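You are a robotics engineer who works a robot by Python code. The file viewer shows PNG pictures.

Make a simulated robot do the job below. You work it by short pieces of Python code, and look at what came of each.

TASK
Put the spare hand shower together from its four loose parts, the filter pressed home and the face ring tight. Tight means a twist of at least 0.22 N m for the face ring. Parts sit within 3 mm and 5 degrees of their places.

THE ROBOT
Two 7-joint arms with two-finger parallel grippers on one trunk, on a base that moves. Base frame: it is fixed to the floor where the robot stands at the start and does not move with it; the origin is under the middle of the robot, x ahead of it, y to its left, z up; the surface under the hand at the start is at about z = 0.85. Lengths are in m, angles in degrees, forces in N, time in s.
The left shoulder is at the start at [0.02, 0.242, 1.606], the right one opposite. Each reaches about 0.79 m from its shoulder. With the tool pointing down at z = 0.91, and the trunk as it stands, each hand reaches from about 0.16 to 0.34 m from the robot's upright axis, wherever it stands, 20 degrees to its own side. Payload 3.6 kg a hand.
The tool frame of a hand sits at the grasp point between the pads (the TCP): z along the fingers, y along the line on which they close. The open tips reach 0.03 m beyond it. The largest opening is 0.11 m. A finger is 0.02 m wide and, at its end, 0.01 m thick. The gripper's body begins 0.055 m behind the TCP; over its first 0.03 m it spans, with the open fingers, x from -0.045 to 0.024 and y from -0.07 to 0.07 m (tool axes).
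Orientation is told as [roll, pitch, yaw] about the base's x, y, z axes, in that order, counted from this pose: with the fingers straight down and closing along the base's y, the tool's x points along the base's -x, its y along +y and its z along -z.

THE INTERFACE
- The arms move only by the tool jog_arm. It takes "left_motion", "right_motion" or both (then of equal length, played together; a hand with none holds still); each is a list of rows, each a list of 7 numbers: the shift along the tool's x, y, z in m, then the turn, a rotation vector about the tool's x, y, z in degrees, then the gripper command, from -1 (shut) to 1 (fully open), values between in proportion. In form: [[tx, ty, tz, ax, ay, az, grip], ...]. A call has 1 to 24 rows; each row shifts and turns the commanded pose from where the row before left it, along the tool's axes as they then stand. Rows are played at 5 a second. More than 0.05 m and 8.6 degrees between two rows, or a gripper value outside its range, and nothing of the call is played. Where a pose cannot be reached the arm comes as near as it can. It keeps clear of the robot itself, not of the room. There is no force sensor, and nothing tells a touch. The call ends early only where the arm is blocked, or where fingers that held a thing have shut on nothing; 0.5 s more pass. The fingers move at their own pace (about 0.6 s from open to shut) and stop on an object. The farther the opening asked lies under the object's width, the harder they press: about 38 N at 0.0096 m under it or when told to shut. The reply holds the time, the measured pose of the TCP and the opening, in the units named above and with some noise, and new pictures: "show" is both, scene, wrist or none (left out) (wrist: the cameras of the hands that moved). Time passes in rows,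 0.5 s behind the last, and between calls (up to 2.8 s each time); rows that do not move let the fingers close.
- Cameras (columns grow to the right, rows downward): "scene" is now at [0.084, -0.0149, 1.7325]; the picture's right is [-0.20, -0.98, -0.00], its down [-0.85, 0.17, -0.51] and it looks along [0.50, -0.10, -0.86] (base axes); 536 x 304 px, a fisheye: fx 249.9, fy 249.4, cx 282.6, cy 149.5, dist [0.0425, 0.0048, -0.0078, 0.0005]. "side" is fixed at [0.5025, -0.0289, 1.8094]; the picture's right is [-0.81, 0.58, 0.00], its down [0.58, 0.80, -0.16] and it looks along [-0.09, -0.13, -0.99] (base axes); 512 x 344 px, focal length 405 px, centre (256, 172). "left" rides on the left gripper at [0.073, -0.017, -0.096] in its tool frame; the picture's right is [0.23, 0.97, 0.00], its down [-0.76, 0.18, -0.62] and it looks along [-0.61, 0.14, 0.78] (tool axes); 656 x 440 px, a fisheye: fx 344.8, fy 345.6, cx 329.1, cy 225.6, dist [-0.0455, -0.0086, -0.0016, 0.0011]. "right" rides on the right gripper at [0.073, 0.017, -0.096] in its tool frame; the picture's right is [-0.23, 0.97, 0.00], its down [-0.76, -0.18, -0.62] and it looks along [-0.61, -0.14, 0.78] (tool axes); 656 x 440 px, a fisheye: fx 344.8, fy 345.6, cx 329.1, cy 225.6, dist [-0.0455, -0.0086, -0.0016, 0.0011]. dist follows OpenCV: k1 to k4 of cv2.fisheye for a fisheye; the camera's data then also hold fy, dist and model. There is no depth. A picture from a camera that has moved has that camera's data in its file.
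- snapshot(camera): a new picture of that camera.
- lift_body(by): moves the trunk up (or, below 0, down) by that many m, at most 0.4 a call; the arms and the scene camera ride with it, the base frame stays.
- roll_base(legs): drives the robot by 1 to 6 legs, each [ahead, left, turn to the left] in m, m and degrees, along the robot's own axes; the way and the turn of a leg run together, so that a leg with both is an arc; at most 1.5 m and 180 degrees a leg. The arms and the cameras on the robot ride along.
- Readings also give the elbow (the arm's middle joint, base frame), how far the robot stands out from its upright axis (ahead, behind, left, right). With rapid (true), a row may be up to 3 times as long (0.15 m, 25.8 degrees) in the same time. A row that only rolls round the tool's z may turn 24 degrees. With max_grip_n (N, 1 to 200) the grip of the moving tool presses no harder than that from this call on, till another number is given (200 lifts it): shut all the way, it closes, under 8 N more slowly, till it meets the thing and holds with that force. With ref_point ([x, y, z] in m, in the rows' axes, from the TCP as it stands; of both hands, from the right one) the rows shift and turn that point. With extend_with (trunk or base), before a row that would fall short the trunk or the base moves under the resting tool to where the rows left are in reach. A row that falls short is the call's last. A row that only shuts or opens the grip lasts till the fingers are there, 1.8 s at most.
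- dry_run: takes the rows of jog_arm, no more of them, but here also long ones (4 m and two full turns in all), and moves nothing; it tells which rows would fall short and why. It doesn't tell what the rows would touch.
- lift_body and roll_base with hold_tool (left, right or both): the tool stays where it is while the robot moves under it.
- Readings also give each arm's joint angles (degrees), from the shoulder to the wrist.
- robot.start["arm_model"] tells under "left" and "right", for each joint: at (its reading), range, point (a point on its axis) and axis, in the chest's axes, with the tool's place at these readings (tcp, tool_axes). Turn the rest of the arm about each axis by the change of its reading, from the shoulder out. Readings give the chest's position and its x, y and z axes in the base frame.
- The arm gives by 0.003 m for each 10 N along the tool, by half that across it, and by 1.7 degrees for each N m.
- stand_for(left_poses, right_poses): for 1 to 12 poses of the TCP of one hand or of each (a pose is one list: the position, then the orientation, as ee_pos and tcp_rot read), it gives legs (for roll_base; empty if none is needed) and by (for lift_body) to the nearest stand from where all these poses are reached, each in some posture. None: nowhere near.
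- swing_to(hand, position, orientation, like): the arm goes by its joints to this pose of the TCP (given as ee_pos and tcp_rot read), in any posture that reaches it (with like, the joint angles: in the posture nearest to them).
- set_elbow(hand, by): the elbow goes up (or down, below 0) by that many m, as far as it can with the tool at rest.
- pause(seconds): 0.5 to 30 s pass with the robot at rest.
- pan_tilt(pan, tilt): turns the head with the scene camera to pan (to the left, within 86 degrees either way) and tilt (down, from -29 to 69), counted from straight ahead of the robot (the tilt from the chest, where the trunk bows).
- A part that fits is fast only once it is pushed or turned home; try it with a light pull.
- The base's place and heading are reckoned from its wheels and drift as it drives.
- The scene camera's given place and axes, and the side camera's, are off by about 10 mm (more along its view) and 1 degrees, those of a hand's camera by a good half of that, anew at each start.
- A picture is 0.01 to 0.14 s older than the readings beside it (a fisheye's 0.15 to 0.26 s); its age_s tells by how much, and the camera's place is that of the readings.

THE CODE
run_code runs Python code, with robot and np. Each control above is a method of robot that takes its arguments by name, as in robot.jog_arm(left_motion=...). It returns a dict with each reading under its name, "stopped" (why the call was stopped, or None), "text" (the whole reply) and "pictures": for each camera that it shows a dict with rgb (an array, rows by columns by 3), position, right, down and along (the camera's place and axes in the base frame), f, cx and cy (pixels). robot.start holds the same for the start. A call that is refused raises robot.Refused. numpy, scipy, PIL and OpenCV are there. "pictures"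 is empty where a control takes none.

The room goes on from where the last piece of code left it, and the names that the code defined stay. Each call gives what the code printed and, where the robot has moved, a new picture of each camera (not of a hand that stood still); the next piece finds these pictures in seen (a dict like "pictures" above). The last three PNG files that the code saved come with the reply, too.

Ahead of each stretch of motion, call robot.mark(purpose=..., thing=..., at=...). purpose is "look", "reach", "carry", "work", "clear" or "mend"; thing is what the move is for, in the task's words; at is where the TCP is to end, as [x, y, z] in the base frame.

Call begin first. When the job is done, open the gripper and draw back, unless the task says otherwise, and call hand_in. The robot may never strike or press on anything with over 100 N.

Request:
begin()

```text
The code runs in /workdir/runs/start0.
time_s: 0.0
left_ee_pos: [0.2842, 0.0281, 1.1298]
left_tcp_rot: [0.0, -0.1, 0.0]
left_finger_gap: 0.1101
left_joint angles: [3.2, -2.4, -39.2, 96.4, 44.1, -125.1, 83.3]
left_elbow: [0.0587, 0.2096, 1.2965]
right_ee_pos: [0.3628, -0.3044, 1.1565]
right_tcp_rot: [0.0, -0.1, -0.1]
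right_finger_gap: 0.11
right_joint angles: [5.1, 9.4, 2.7, 99.4, 58.0, -132.4, 47.4]
right_elbow: [0.0769, -0.2964, 1.3023]
trunk travel left (down, up): [-0.719, 0.044]
robot x, y, heading: [0.0028, -0.0018, 0.0]
stands out: [0.422, 0.27, 0.304, 0.375]
chest position: [0.0004, -0.0008, 1.6064]
chest axes: [[1.0, 0.0, -0.0009], [0.0, 1.0, 0.0001], [0.0009, -0.0001, 1.0]]
head pan, tilt: [-11.4, 59.6]
at 0 s; pictures: scene, right, left, side
```

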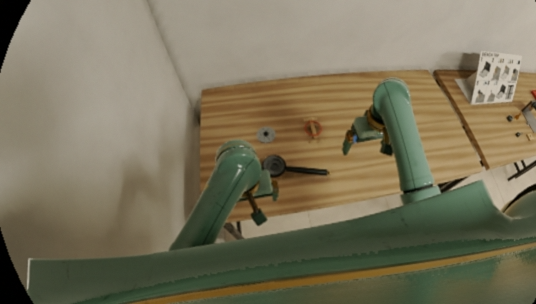

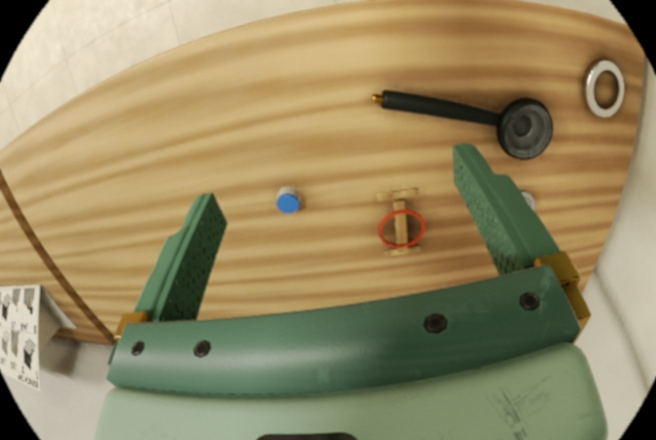

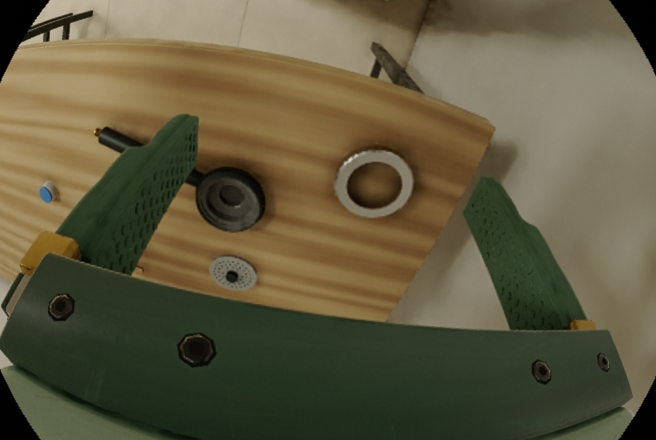

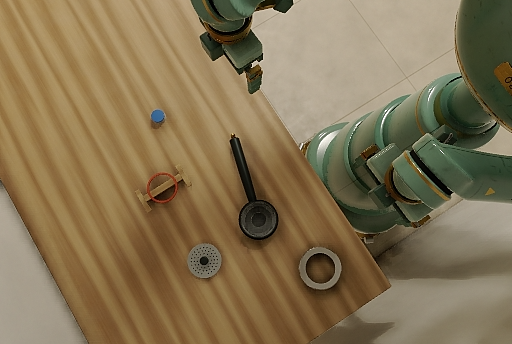

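```python
from PIL import Image
import cv2, json
print(robot.start.keys())
print(robot.start['text'])
print(robot.start['arm_model'])
P=robot.start['pictures']
for k,v in P.items():
    print(k,{a:(b if a!='rgb' else b.shape) for a,b in v.items()})
def crop(p,box,s,name):
    im=Image.fromarray(p['rgb']).crop(box); im=im.resize((int(im.width*s),int(im.height*s)),Image.BICUBIC); im.save(name)
crop(P['side'],(120,90,360,310),4.5,'a.png')
crop(P['right'],(260,40,640,280),3,'b.png')
crop(P['left'],(20,110,440,310),3,'c.png')
```

```text
dict_keys(['stopped', 'text', 'time_s', 'left_ee_pos', 'left_tcp_rot', 'left_finger_gap', 'left_joint angles', 'left_elbow', 'right_ee_pos', 'right_tcp_rot', 'right_finger_gap', 'right_joint angles', 'right_elbow', 'trunk travel left (down, up)', 'robot x, y, heading', 'stands out', 'chest position', 'chest axes', 'head pan, tilt', 'pictures', 'arm_model'])
time_s: 0.0
left_ee_pos: [0.2842, 0.0281, 1.1298]
left_tcp_rot: [0.0, -0.1, 0.0]
left_finger_gap: 0.1101
left_joint angles: [3.2, -2.4, -39.2, 96.4, 44.1, -125.1, 83.3]
left_elbow: [0.0587, 0.2096, 1.2965]
right_ee_pos: [0.3628, -0.3044, 1.1565]
right_tcp_rot: [0.0, -0.1, -0.1]
right_finger_gap: 0.11
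right_joint angles: [5.1, 9.4, 2.7, 99.4, 58.0, -132.4, 47.4]
right_elbow: [0.0769, -0.2964, 1.3023]
trunk travel left (down, up): [-0.719, 0.044]
robot x, y, heading: [0.0028, -0.0018, 0.0]
stands out: [0.422, 0.27, 0.304, 0.375]
chest position: [0.0004, -0.0008, 1.6064]
chest axes: [[1.0, 0.0, -0.0009], [0.0, 1.0, 0.0001], [0.0009, -0.0001, 1.0]]
head pan, tilt: [-11.4, 59.6]
{'left': {'at': [3.25, -2.42, -39.24, 96.43, 44.12, -125.15, 83.28], 'range': [[-66.0, 170.0], [-23.0, 147.0], [-147.0, 147.0], [2.0, 144.0], [-164.0, 164.0], [-164.0, 164.0], [-172.0, 172.0]], 'point': [[0.0196, 0.1738, 0.0002], [0.0196, 0.2419, 0.0002], [0.0249, 0.2379, -0.0931], [0.0599, 0.2102, -0.3089], [0.1341, 0.1495, -0.3208], [0.2831, 0.0274, -0.2851], [0.2831, 0.0274, -0.3401]], 'axis': [[0.0, -1.0, 0.0001], [0.9984, 0.0, 0.0569], [-0.0569, 0.0424, 0.9975], [-0.6334, -0.7738, -0.0032], [-0.7605, 0.6232, -0.1821], [-0.8603, -0.1013, 0.4996], [-0.0007, 0.0002, 1.0]], 'slides': [False, False, False, False, False, False, False], 'tcp': [0.2832, 0.0274, -0.4751], 'tool_axes': [[-1.0, -0.0001, -0.0007], [-0.0001, 1.0, -0.0002], [0.0007, -0.0002, -1.0]]}, 'right': {'at': [5.1, 9.4, 2.73, 99.4, 58.01, -132.39, 47.43], 'range': [[-66.0, 170.0], [-23.0, 147.0], [-147.0, 147.0], [2.0, 144.0], [-164.0, 164.0], [-164.0, 164.0], [-172.0, 172.0]], 'point': [[0.0196, -0.1735, 0.0003], [0.0196, -0.2415, 0.0003], [0.0279, -0.2568, -0.0917], [0.0761, -0.2939, -0.3035], [0.1724, -0.3006, -0.3077], [0.3617, -0.3045, -0.2576], [0.3617, -0.3045, -0.3126]], 'axis': [[0.0, -1.0, 0.0001], [-0.996, 0.0, -0.0892], [0.088, -0.1633, -0.9826], [-0.0619, -0.9855, 0.1583], [0.9665, -0.0196, 0.256], [0.638, -0.5859, -0.4997], [0.0006, -0.0001, -1.0]], 'slides': [False, False, False, False, False, False, False], 'tcp': [0.3618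, -0.3045, -0.4476], 'tool_axes': [[-1.0, 0.0001, -0.0006], [0.0001, 1.0, -0.0001], [0.0006, -0.0001, -1.0]]}}
scene {'position': array([ 0.084 , -0.0149,  1.7325]), 'right': array([-1.969e-01, -9.804e-01, -1.000e-04]), 'down': array([-0.8455,  0.1699, -0.5063]), 'along': array([ 0.4964, -0.0997, -0.8624]), 'f': 249.9, 'cx': 282.6, 'cy': 149.5, 'fy': 249.4, 'dist': array([ 0.0425,  0.0048, -0.0078,  0.0005]), 'model': 'fisheye', 'age_s': 0.223, 'rgb': (304, 536, 3)}
right {'position': array([ 0.29  , -0.2881,  1.2537]), 'right': array([0.2289, 0.9734, 0.0022]), 'down': array([ 0.7604, -0.1803,  0.6239]), 'along': array([ 0.6078, -0.1411, -0.7815]), 'f': 344.8, 'cx': 329.1, 'cy': 225.6, 'fy': 345.6, 'dist': array([-0.0455, -0.0086, -0.0016,  0.0011]), 'model': 'fisheye', 'age_s': 0.187, 'rgb': (440, 656, 3)}
left {'position': array([0.2108, 0.0101, 1.2265]), 'right': array([-0.2278,  0.9737,  0.0014]), 'down': array([0.7614, 0.1773, 0.6237]), 'along': array([ 0.6071,  0.1432, -0.7817]), 'f': 344.8, 'cx': 329.1, 'cy': 225.6, 'fy': 345.6, 'dist': array([-0.0455, -0.0086, -0.0016,  0.0011]), 'model': 'fisheye', 'age_s': 0.235, 'rgb': (440, 656, 3)}
side {'position': array([ 0.5025, -0.0289,  1.8094]), 'right': array([-0.8118,  0.584 ,  0.    ]), 'down': array([ 0.5765,  0.8013, -0.1598]), 'along': array([-0.0933, -0.1298, -0.9871]), 'f': 404.9, 'cx': 256.0, 'cy': 172.0, 'age_s': 0.034, 'rgb': (344, 512, 3)}
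at 0 s; pictures: a.png, b.png, c.png
```

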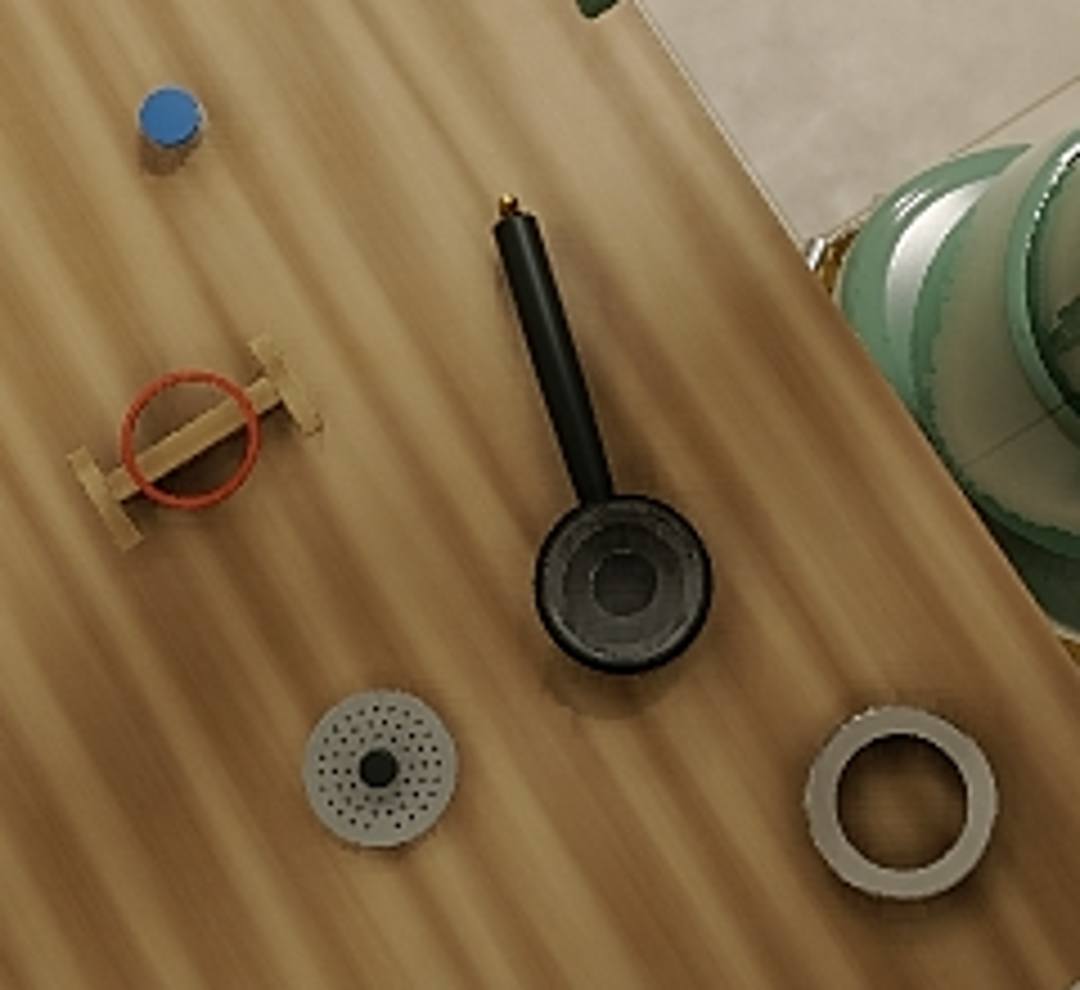

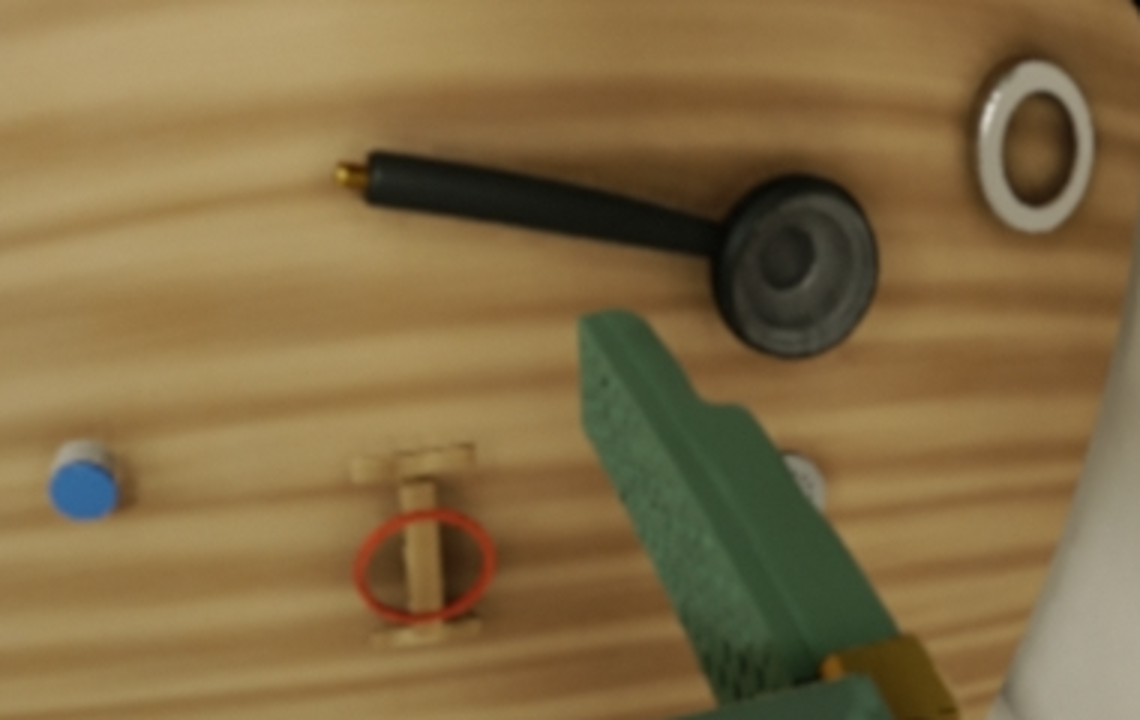

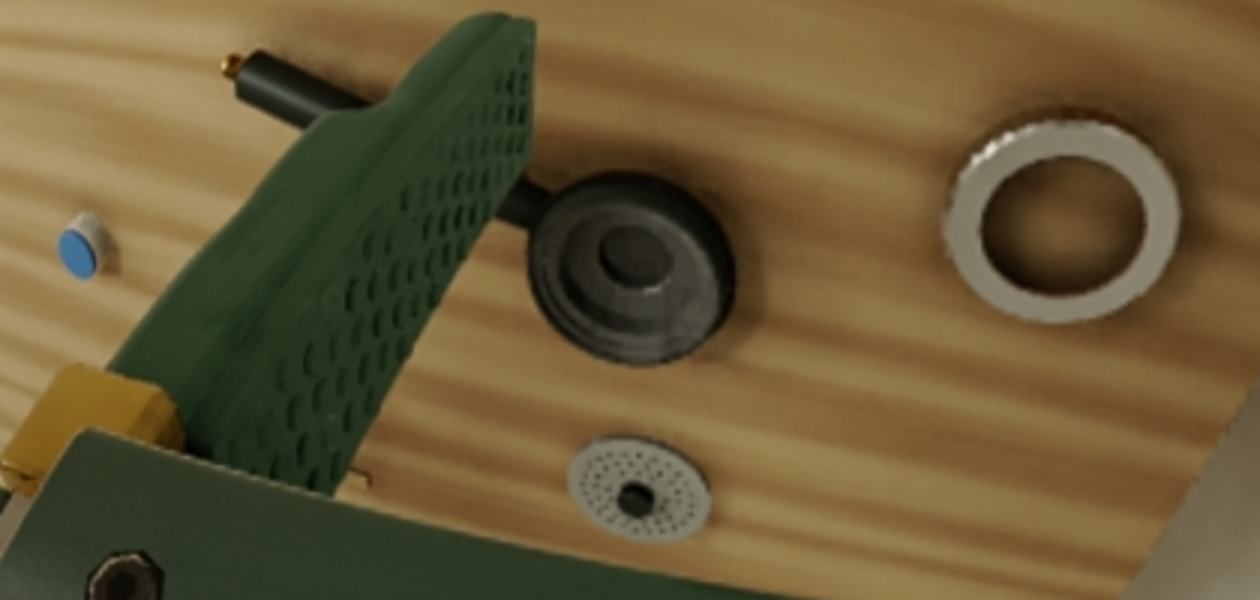

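```python
from scipy.spatial.transform import Rotation as Rot
from scipy.optimize import least_squares
def snap(cam,n=6):
    ps=[robot.snapshot(camera=cam)['pictures'][cam] for i in range(n)]
    p=dict(ps[0])
    p['rgbf']=np.mean([q['rgb'].astype(float) for q in ps],0)
    p['rgb']=p['rgbf'].round().astype(np.uint8)
    for k in ['position','right','down','along']:
        p[k]=np.mean([q[k] for q in ps],0)
    p['spread']=np.std([q['position'] for q in ps],0)
    return p
def camR(p):
    M=np.array([p['right'],p['down'],p['along']]); U,S,Vt=np.linalg.svd(M); return U@Vt
def proj(p,X):
    X=np.atleast_2d(X); c=(X-p['position'])@camR(p).T
    fy=p.get('fy',p['f'])
    if p.get('model')=='fisheye':
        r=np.hypot(c[:,0],c[:,1]); th=np.arctan2(r,c[:,2]); k=p['dist']
        td=th*(1+k[0]*th**2+k[1]*th**4+k[2]*th**6+k[3]*th**8)
        s=td/np.maximum(r,1e-12)
        return np.c_[p['cx']+p['f']*c[:,0]*s,p['cy']+fy*c[:,1]*s]
    return np.c_[p['cx']+p['f']*c[:,0]/c[:,2],p['cy']+fy*c[:,1]/c[:,2]]
def ray(p,uv):
    fy=p.get('fy',p['f']); x=(uv[0]-p['cx'])/p['f']; y=(uv[1]-p['cy'])/fy
    if p.get('model')=='fisheye':
        td=np.hypot(x,y); k=p['dist']; th=td
        for i in range(30): th=td/(1+k[0]*th**2+k[1]*th**4+k[2]*th**6+k[3]*th**8)
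        d=np.array([x/td*np.sin(th),y/td*np.sin(th),np.cos(th)])
    else:
        d=np.array([x,y,1.]); d/=np.linalg.norm(d)
    return camR(p).T@d
def onz(p,uv,z):
    d=ray(p,uv); return p['position']+d*(z-p['position'][2])/d[2]
def tri(obs):
    A=np.zeros((3,3)); b=np.zeros(3)
    for p,uv in obs:
        d=ray(p,uv); M=np.eye(3)-np.outer(d,d); A+=M; b+=M@p['position']
    X=np.linalg.solve(A,b)
    return X,[np.round(proj(p,X)[0]-uv,1) for p,uv in obs]
def crop(p,box,s,name,gamma=1.0,pts=None,curves=None):
    a=p.get('rgbf',p['rgb']).astype(np.float32)
    a=(255*(np.clip(a,0,255)/255)**gamma)
    x0,y0,x1,y1=[int(b) for b in box]; x0=max(x0,0);y0=max(y0,0)
    a=a[y0:y1,x0:x1]
    a=np.clip(cv2.resize(a,None,fx=s,fy=s,interpolation=cv2.INTER_CUBIC),0,255).astype(np.uint8).copy()
    cols=[(0,255,0),(255,0,255),(0,255,255),(255,255,0),(255,0,0),(0,128,255),(255,255,255),(255,128,0)]
    if curves:
        for i,c in enumerate(curves):
            q=((np.array(c)-[x0,y0]+0.5)*s-0.5)
            for u in q: cv2.circle(a,(int(round(u[0])),int(round(u[1]))),1,cols[i%8],-1)
    if pts is not None:
        for i,u in enumerate(((np.array(pts)-[x0,y0]+0.5)*s-0.5)):
            cv2.drawMarker(a,(int(u[0]),int(u[1])),cols[i%8],cv2.MARKER_CROSS,12,1)
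    Image.fromarray(a).save(name)
S0={c:snap(c,10) for c in ['scene','side','left','right']}
for c in S0: print(c,S0[c]['position'],S0[c]['spread'])
crop(S0['left'],(180,150,290,300),8,'a.png',0.6)
crop(S0['right'],(480,85,570,175),10,'b.png',0.6)
crop(S0['scene'],(230,40,536,200),5,'c.png',0.8)
```

```text
scene [ 0.084  -0.0149  1.7325] [1.38777878e-17 0.00000000e+00 0.00000000e+00]
side [ 0.5025 -0.0289  1.8094] [1.11022302e-16 0.00000000e+00 2.22044605e-16]
left [0.2108 0.0101 1.2265] [5.55111512e-17 0.00000000e+00 0.00000000e+00]
right [ 0.29   -0.2881  1.2537] [0. 0. 0.]
at 0 s; pictures: a.png, b.png, c.png
```

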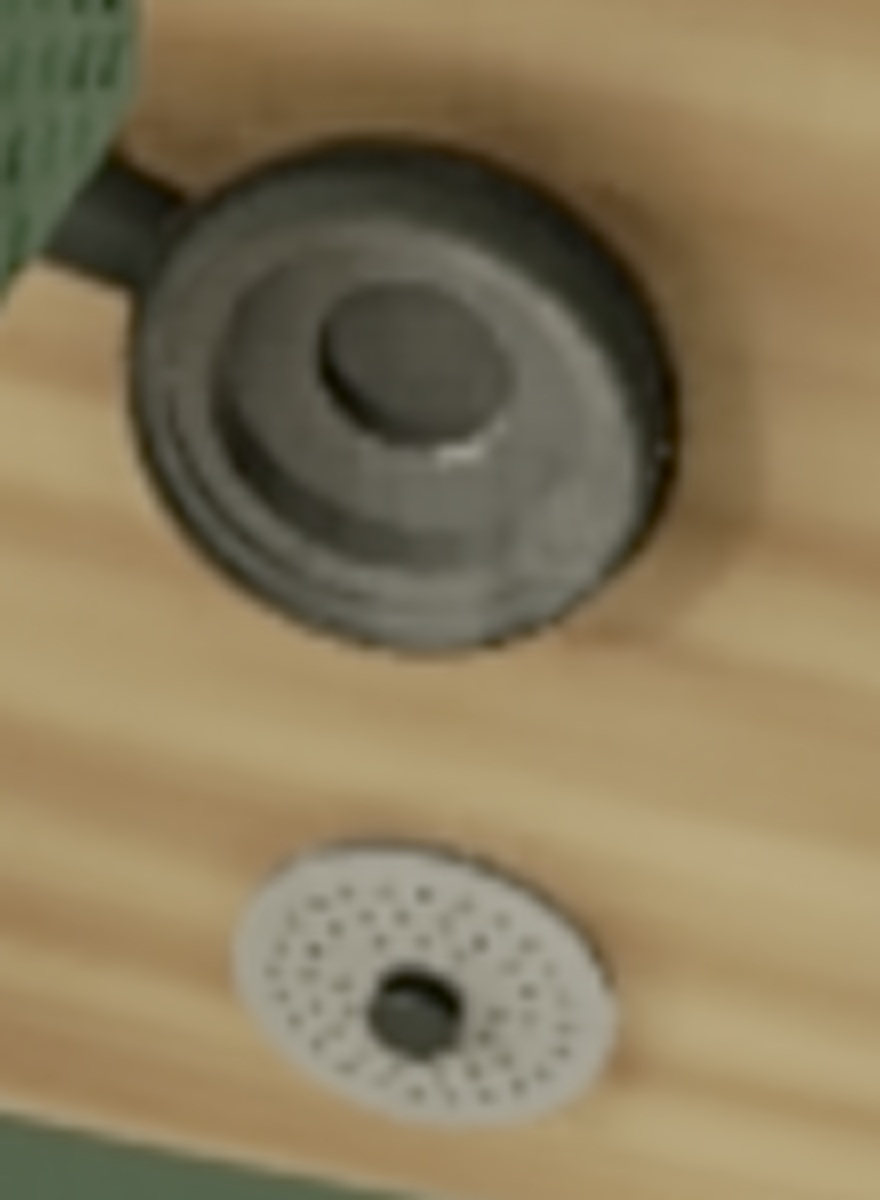

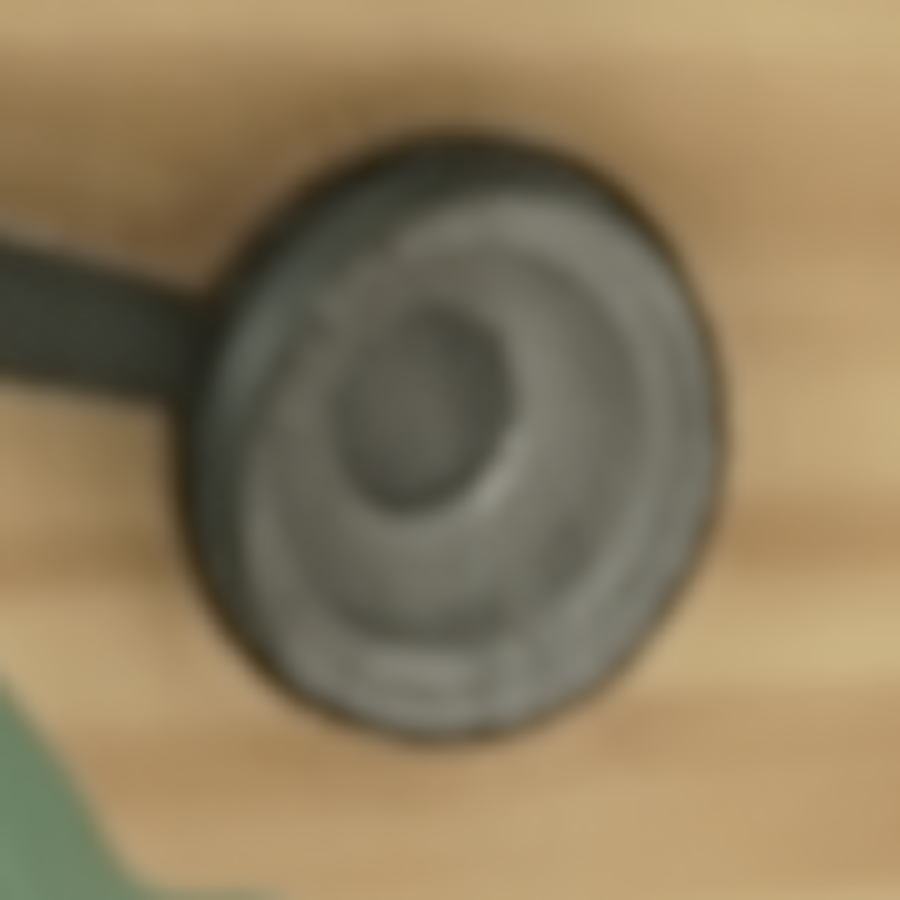

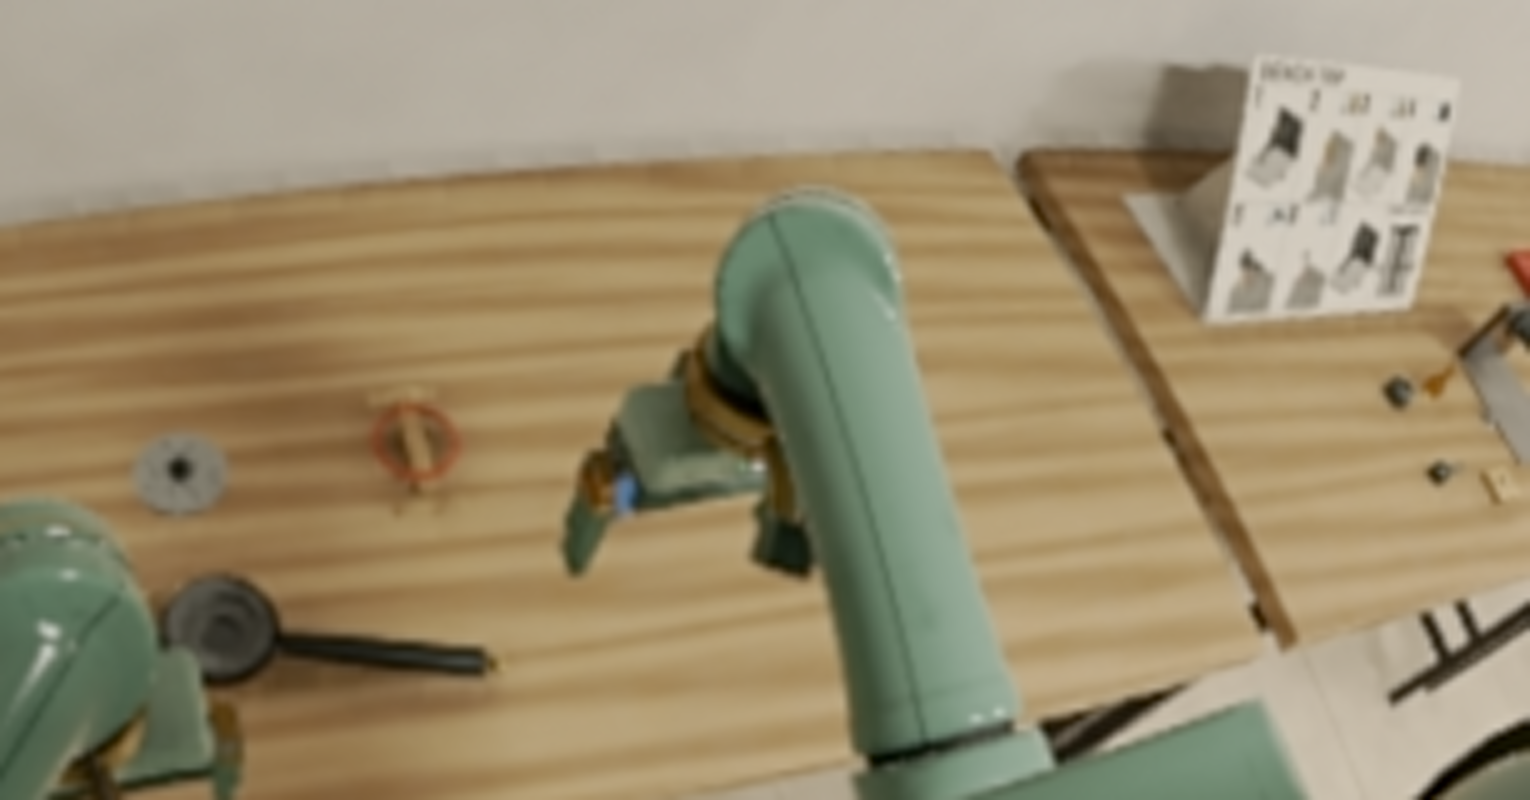

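```python
sd,L,R_,sc=S0['side'],S0['left'],S0['right'],S0['scene']
F={'filter':[(sd,(157.3,115.6)),(R_,(287.5,202.7)),(L,(45.3,193.7))],
'tip':[(sd,(232.3,133.3)),(R_,(371.7,97.7)),(L,(94,132))],
'seal':[(sd,(161.8,187)),(R_,(401.3,228.3)),(sc,(312.7,127.7))],
'knob':[(sd,(203.7,260.3)),(L,(231.3,276.8)),(sc,(265.5,133.3))],
'ring':[(sd,(319.8,267.8)),(L,(373.8,183.8)),(R_,(605.3,88.7))],
'socket':[(sd,(258.4,219.1)),(L,(231.6,195)),(R_,(522,125.5))]}
for k,o in F.items(): print(k,*tri(o))
crop(sd,(130,100,200,220),9,'a.png',0.8)
crop(R_,(265,175,440,265),8,'b.png',0.9)
crop(L,(320,135,430,230),10,'c.png',0.7)
```

```text
filter [ 0.52714415 -0.40007948  0.87704066] [array([-0.5,  0.2]), array([-0.2, -3.1]), array([-0.4,  1.8])]
tip [ 0.40815873 -0.2642582   0.87166799] [array([-1.8, -0.4]), array([ 0.8, -6.7]), array([-0.1,  3.3])]
seal [ 0.61773676 -0.25163003  0.89380853] [array([-4. ,  0.1]), array([ 5.8, 10.2]), array([1.1, 5.4])]
knob [ 0.63738362 -0.05570666  0.87782946] [array([-3.3,  2.9]), array([-4.2,  9.2]), array([0.2, 5.9])]
ring [0.42824594 0.1151031  0.85168918] [array([-1.2,  2.1]), array([-4.2,  3.2]), array([ 0.5, -6.2])]
socket [ 0.47833623 -0.06124589  0.86030055] [array([-2.1,  0.9]), array([-1.9,  2.2]), array([ 1.3, -5.8])]
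at 0 s; pictures: a.png, b.png, c.png
```

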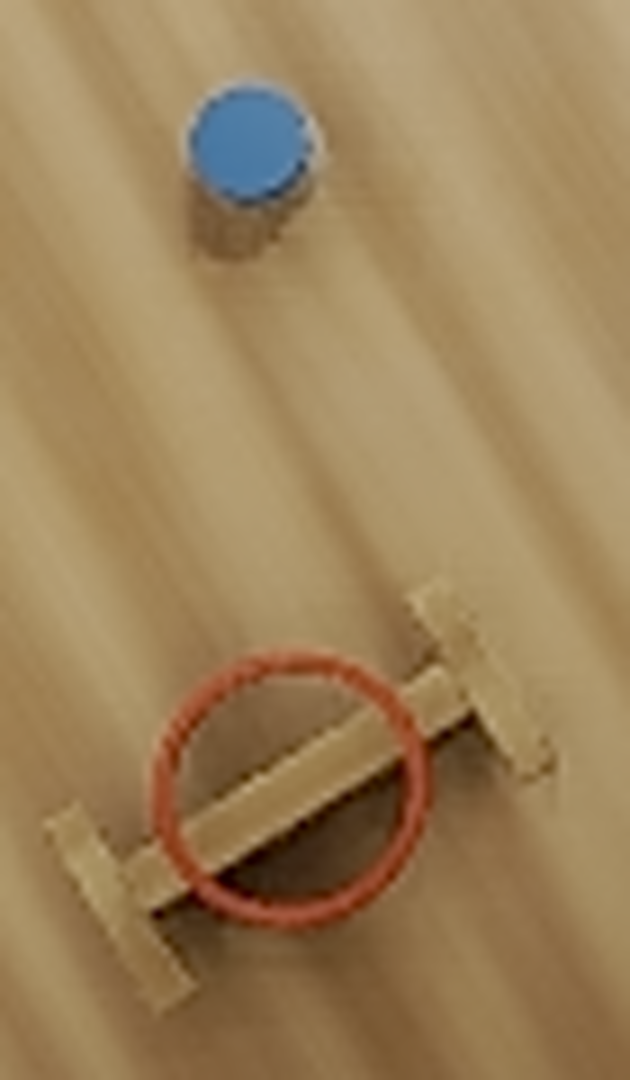

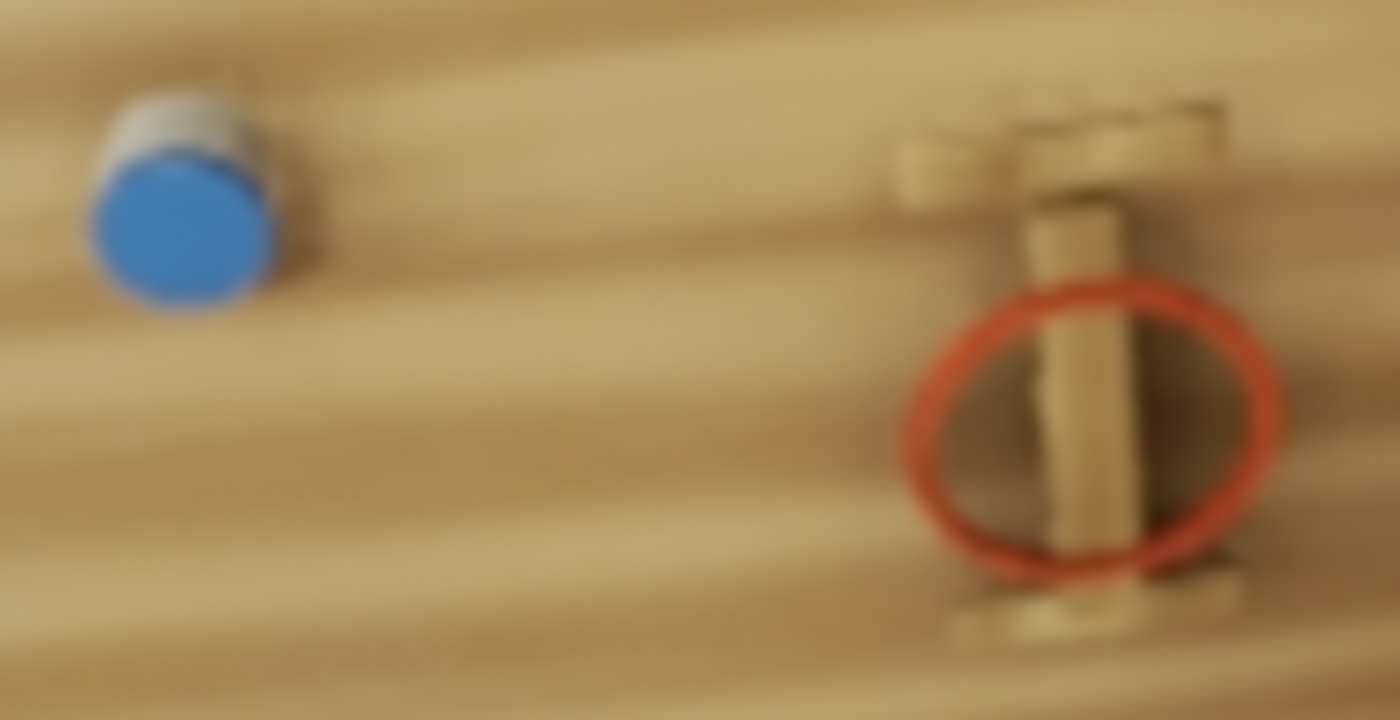

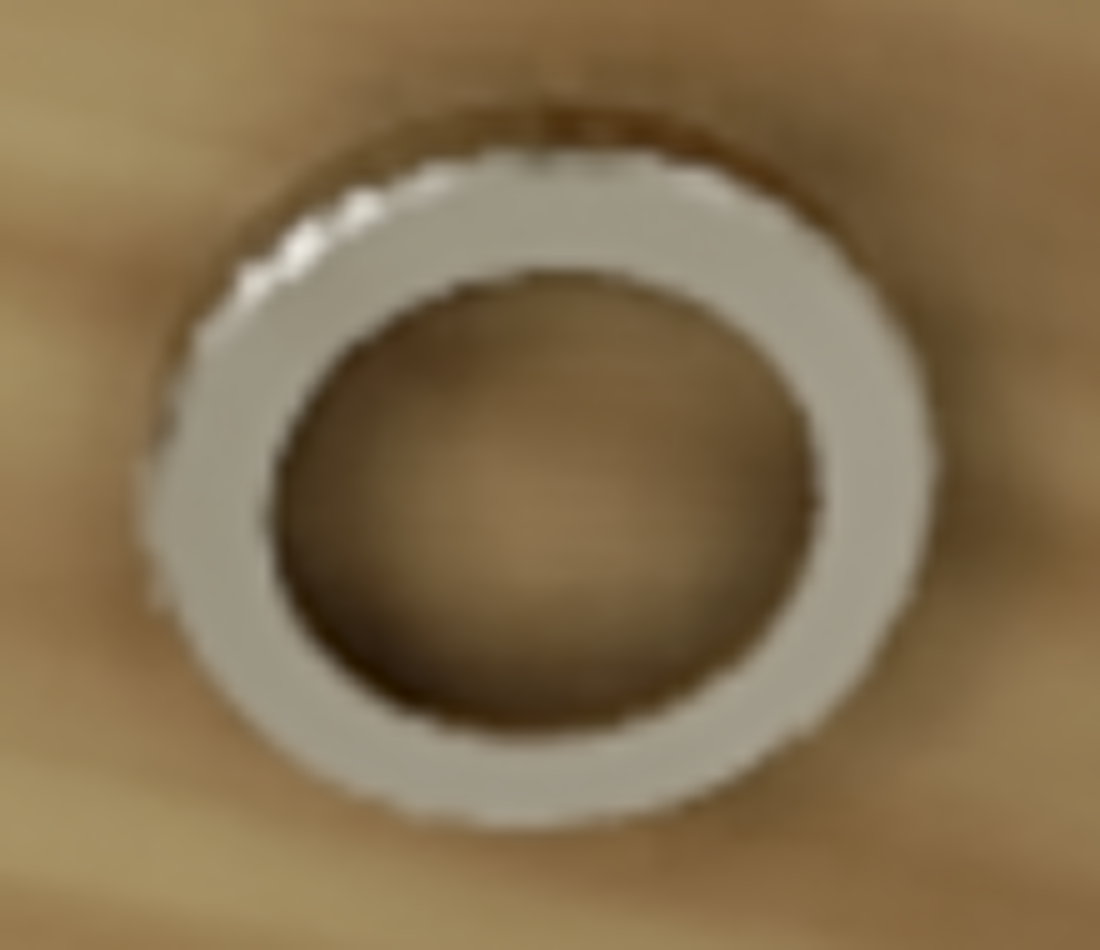

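```python
rp=[[0.527,-0.40,0.89,0,0,0],[0.478,-0.061,0.90,0,0,0],[0.478,-0.061,0.98,0,0,0],[0.62,-0.252,0.90,0,0,0],[0.62,-0.252,0.97,0,0,0],[0.425,-0.22,0.885,0,0,71]]
lp=[[0.64,-0.056,0.885,0,0,0],[0.64,-0.056,0.97,0,0,0],[0.428,0.115,0.88,0,0,0],[0.478,-0.061,0.90,0,0,0],[0.478,-0.061,0.90,0,0,-120],[0.478,-0.061,0.90,0,0,70]]
print(robot.stand_for(left_poses=lp,right_poses=rp)['text'])
print(robot.stand_for(left_poses=lp[2:],right_poses=rp)['text'])
for uv in [(391,287),(262,92),(0,180),(88,343),(311,343)]: print(onz(sd,uv,0.85))
for uv in [(495,129),(385,321),(100,40),(300,58)]: print(onz(L,uv,0.85))
```

```text
legs: [[0.075, -0.15, 0.0]]
by: -0.5
legs: [[0.075, 0.0, 0.0]]
by: -0.4
[0.31645416 0.24291472 0.85      ]
[ 0.28237641 -0.30945612  0.85      ]
[ 0.92036682 -0.49699606  0.85      ]
[ 0.9454949  -0.05951421  0.85      ]
[0.53878523 0.2330733  0.85      ]
[0.30287398 0.24864027 0.85      ]
[0.7030363  0.23418018 0.85      ]
[ 0.28011817 -0.26682485  0.85      ]
[ 0.28513372 -0.00427624  0.85      ]
at 0 s; pictures: scene, side
```

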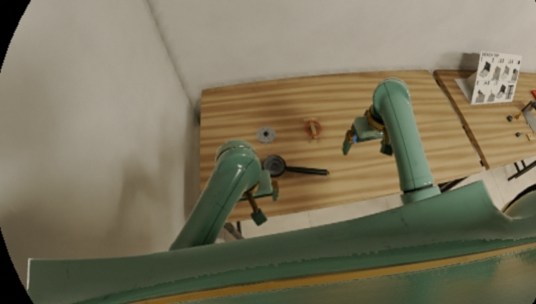

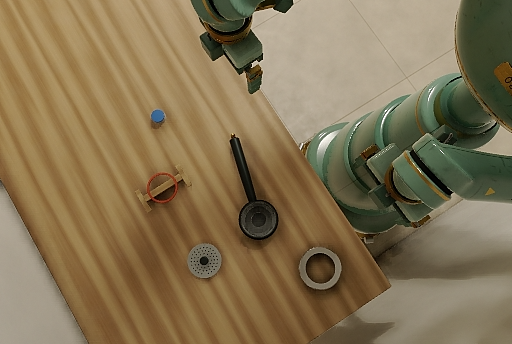

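```python
AM=robot.start['arm_model']
R0=np.diag([-1.,1,-1])
def rpy2R(r): return Rot.from_euler('xyz',r,degrees=True).as_matrix()@R0
def R2rpy(R): return Rot.from_matrix(R@R0.T).as_euler('xyz',degrees=True)
def fk(h,q):
    m=AM[h]; Rr=np.eye(3); t=np.zeros(3); pts=[]
    for i in range(7):
        a=np.array(m['axis'][i]); a/=np.linalg.norm(a); p=np.array(m['point'][i])
        pts.append(Rr@p+t)
        Ri=Rot.from_rotvec(a*np.radians(q[i]-m['at'][i])).as_matrix()
        t=t+Rr@(p-Ri@p); Rr=Rr@Ri
    return Rr@np.array(m['tcp'])+t, Rr@np.array(m['tool_axes']).T, pts
def ik(h,pos,rpy,chest,q0=None):
    m=AM[h]; q0=np.array(m['at'] if q0 is None else q0,float); rg=np.array(m['range']); Rt=rpy2R(rpy)
    def f(q):
        p,Rr,_=fk(h,q)
        return np.r_[(p+chest-pos)*1000,Rot.from_matrix(Rr@Rt.T).as_rotvec()*300,(q-q0)*0.002]
    s=least_squares(f,np.clip(q0,rg[:,0]+2,rg[:,1]-2),bounds=(rg[:,0]+1,rg[:,1]-1))
    return s.x.round(0),np.linalg.norm(s.fun[:6]).round(1)
for ch in [(0.075,-0.15,1.106),(0.12,-0.15,1.25),(0.1,-0.12,1.21)]:
    print(ch)
    for p in rp: print(' R',p,*ik('right',np.array(p[:3]),p[3:],np.array(ch)))
    print(' R plate',*ik('right',np.array(lp[0][:3]),[0,0,0],np.array(ch)))
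    for p in lp: print(' L',p,*ik('left',np.array(p[:3]),p[3:],np.array(ch)))
print(robot.stand_for(right_poses=[rp[0]])['text'])
print(robot.stand_for(right_poses=[rp[3]])['text'])
print(robot.stand_for(right_poses=[lp[0]])['text'])
```

```text
(0.075, -0.15, 1.106)
 R [0.527, -0.4, 0.89, 0, 0, 0] [  57.   40.  -48.   99.  125. -146.  104.] 0.0
 R [0.478, -0.061, 0.9, 0, 0, 0] [  66.   -9.  -63.   77.  117. -147.  133.] 0.0
 R [0.478, -0.061, 0.98, 0, 0, 0] [  83.   -7.  -68.   76.  132. -142.  135.] 0.0
 R [0.62, -0.252, 0.9, 0, 0, 0] [  62.   -1.  -30.   62.  100. -161.  102.] 0.0
 R [0.62, -0.252, 0.97, 0, 0, 0] [  77.    8.  -50.   61.  122. -154.  106.] 0.0
 R [0.425, -0.22, 0.885, 0, 0, 71] [  62.   22.  -65.  115.  129. -146.   70.] 0.0
 R plate [  87.  -22.  -90.   19.  119. -101.   73.] 33.7
 L [0.64, -0.056, 0.885, 0, 0, 0] [  62.  -10.  -14.   51.   70. -150.   80.] 0.0
 L [0.64, -0.056, 0.97, 0, 0, 0] [  73.  -22.   14.   46.   50. -163.   79.] 6.9
 L [0.428, 0.115, 0.88, 0, 0, 0] [  49.   55.  -48.  123.  126. -137.  109.] 0.0
 L [0.478, -0.061, 0.9, 0, 0, 0] [  25.  -22.  -10.  102.   53. -163.   79.] 98.6
 L [0.478, -0.061, 0.9, 0, 0, -120] [  61.   21.  -58.  105.  133. -155.   17.] 0.0
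 L [0.478, -0.061, 0.9, 0, 0, 70] [  25.  -22.  -10.  102.   53. -163.  149.] 98.6
(0.12, -0.15, 1.25)
 R [0.527, -0.4, 0.89, 0, 0, 0] [  20.   18.  -15.  102.   91. -156.   87.] 0.0
 R [0.478, -0.061, 0.9, 0, 0, 0] [  26.  -22.  -40.   79.   62. -148.  105.] 0.0
 R [0.478, -0.061, 0.98, 0, 0, 0] [  53.   -8.  -63.   86.  108. -149.  137.] 0.0
 R [0.62, -0.252, 0.9, 0, 0, 0] [  37.  -14.   -8.   70.   47. -139.   66.] 0.0
 R [0.62, -0.252, 0.97, 0, 0, 0] [  45.   -2.  -25.   76.   92. -163.  102.] 0.0
 R [0.425, -0.22, 0.885, 0, 0, 71] [  21.   13.  -48.  114.   97. -159.   56.] 0.0
 R plate [ 70. -22. -90.  21. 102. -88.  70.] 23.0
 L [0.64, -0.056, 0.885, 0, 0, 0] [  44.   -5.  -24.   59.   58. -127.   69.] 0.0
 L [0.64, -0.056, 0.97, 0, 0, 0] [  46.  -13.  -10.   68.   66. -156.   83.] 0.0
 L [0.428, 0.115, 0.88, 0, 0, 0] [   7.   39.  -24.  122.   92. -137.   91.] 0.0
 L [0.478, -0.061, 0.9, 0, 0, 0] [   9.  -22.  -11.  107.   51. -163.   78.] 6.3
 L [0.478, -0.061, 0.9, 0, 0, -120] [  27.   13.  -43.  107.   99. -157.   -0.] 0.0
 L [0.478, -0.061, 0.9, 0, 0, 70] [   9.  -22.  -11.  107.   51. -163.  148.] 6.3
(0.1, -0.12, 1.21)
 R [0.527, -0.4, 0.89, 0, 0, 0] [  30.   31.  -24.  100.  103. -149.   90.] 0.0
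 R [0.478, -0.061, 0.9, 0, 0, 0] [  36.  -13.  -45.   85.   93. -163.  127.] 0.0
 R [0.478, -0.061, 0.98, 0, 0, 0] [  64.   -1.  -67.   89.  118. -143.  136.] 0.0
 R [0.62, -0.252, 0.9, 0, 0, 0] [  42.  -14.   -1.   70.   50. -148.   66.] 0.0
 R [0.62, -0.252, 0.97, 0, 0, 0] [  56.    9.  -37.   74.  106. -156.  102.] 0.0
 R [0.425, -0.22, 0.885, 0, 0, 71] [  34.   23.  -54.  117.  109. -153.   60.] 0.0
 R plate [ 75. -22. -90.  16. 108. -92.  66.] 13.7
 L [0.64, -0.056, 0.885, 0, 0, 0] [  52.   -9.  -24.   51.   59. -128.   71.] 0.0
 L [0.64, -0.056, 0.97, 0, 0, 0] [  55.  -15.  -12.   58.   67. -154.   85.] 0.0
 L [0.428, 0.115, 0.88, 0, 0, 0] [  24.   43.  -38.  123.  103. -137.  104.] 0.0
 L [0.478, -0.061, 0.9, 0, 0, 0] [  15.  -22.  -15.  102.   54. -163.   84.] 30.2
 L [0.478, -0.061, 0.9, 0, 0, -120] [  39.   12.  -50.  103.  110. -158.   10.] 0.0
 L [0.478, -0.061, 0.9, 0, 0, 70] [  15.  -22.  -15.  102.   54. -163.  154.] 30.2
legs: []
by: -0.5
legs: [[0.15, 0.0, 0.0]]
by: -0.3
legs: [[0.15, 0.0, 0.0]]
by: -0.4
at 0 s; pictures: scene, side
```

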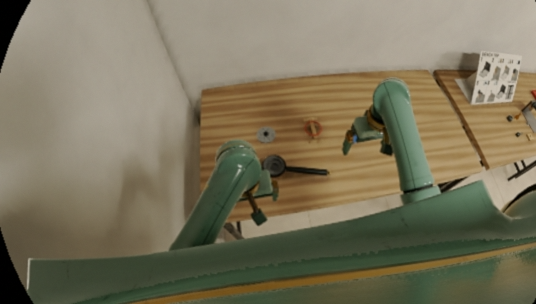

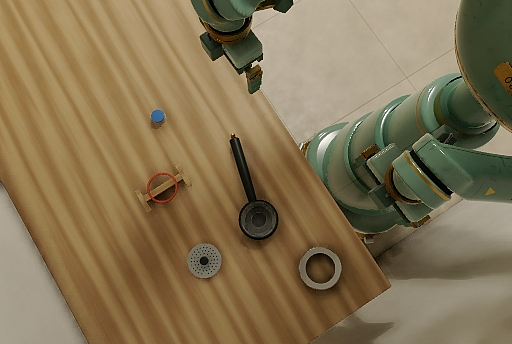

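```python
LOG=[]
def rd(r,show=True):
    global last
    last=r; LOG.append({k:v for k,v in r.items() if k!='pictures'})
    if show: print(r['text'])
    return r
last=robot.start
V=[]  # stored views
def views(cams,n=6):
    d={c:snap(c,n) for c in cams}
    for c in d: d[c]['cam']=c; d[c]['state']={k:v for k,v in last.items() if k not in('pictures','arm_model')}
    V.append(d); return d
for c in S0: S0[c]['cam']=c; S0[c]['state']={k:v for k,v in last.items() if k not in('pictures','arm_model')}
V.append(S0)
robot.mark(purpose='reach',thing='filter',at=[0.363,-0.304,1.02])
rd(robot.lift_body(by=-0.14))
S1=views(['left','right','side','scene'])
```

```text
time_s: 2.3
left_ee_pos: [0.2834, 0.027, 0.991]
left_tcp_rot: [-0.1, -0.1, 0.0]
left_finger_gap: 0.1101
left_joint angles: [3.2, -2.5, -39.3, 97.2, 44.1, -125.6, 83.6]
left_elbow: [0.0588, 0.211, 1.1538]
right_ee_pos: [0.362, -0.3045, 1.0172]
right_tcp_rot: [0.1, -0.1, -0.1]
right_finger_gap: 0.11
right_joint angles: [6.5, -0.9, 12.3, 100.2, 47.6, -134.0, 37.0]
right_elbow: [0.0858, -0.2437, 1.1565]
trunk travel left (down, up): [-0.579, 0.184]
robot x, y, heading: [0.0028, -0.0018, 0.0]
stands out: [0.42, 0.27, 0.304, 0.375]
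chest position: [0.0037, 0.0009, 1.4653]
chest axes: [[1.0, 0.0, -0.0099], [0.0, 1.0, 0.0001], [0.0099, -0.0001, 1.0]]
head pan, tilt: [-11.4, 59.6]
at 2 s; pictures: scene, right, left, side
```

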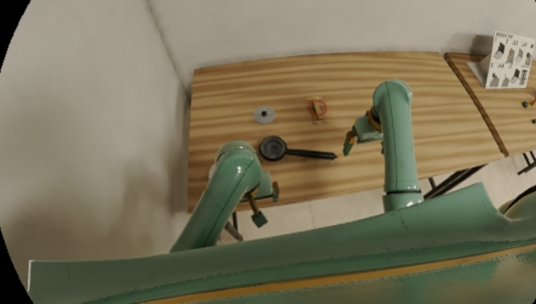

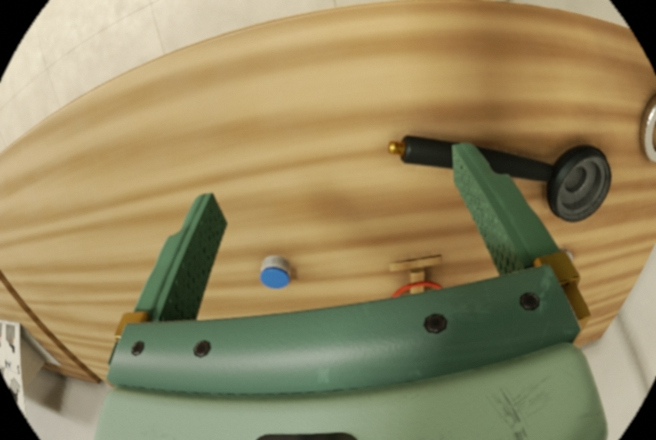

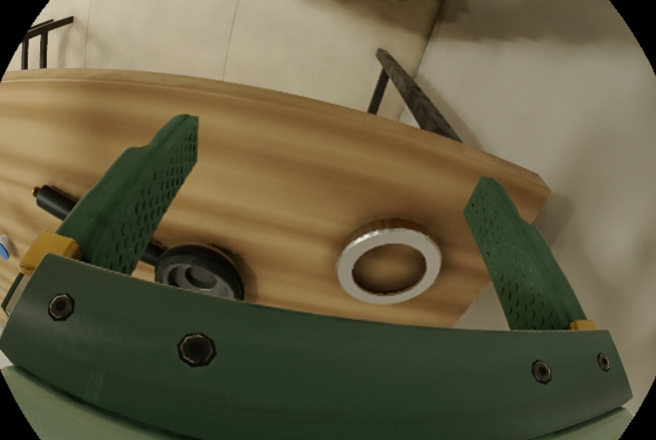

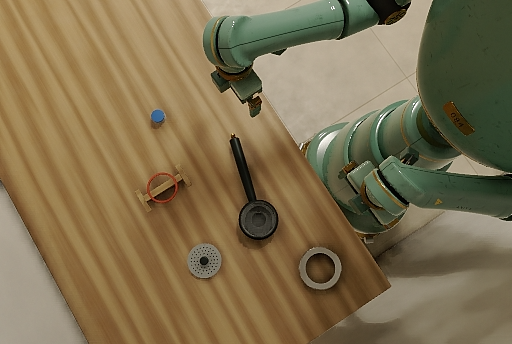

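```python
def circ(c,r,n=120,Rm=None):
    t=np.linspace(0,2*np.pi,n,endpoint=False); P_=np.c_[r*np.cos(t),r*np.sin(t),0*t]
    if Rm is not None: P_=P_@Rm.T
    return P_+np.array(c)
sd=S1['side']
crop(sd,(270,0,512,300),4,'a.png',0.7,curves=[proj(sd,circ((0,0,0.85),0.12)),proj(sd,circ((0,0,0.5),0.15)),proj(sd,circ((0,0,0.25),0.27))])
crop(S0['side'],(270,0,512,300),4,'b.png',0.7)
crop(S1['left'],(140,200,460,320),5,'c.png',0.6)
```

```text
at 2 s; pictures: a.png, b.png, c.png
```

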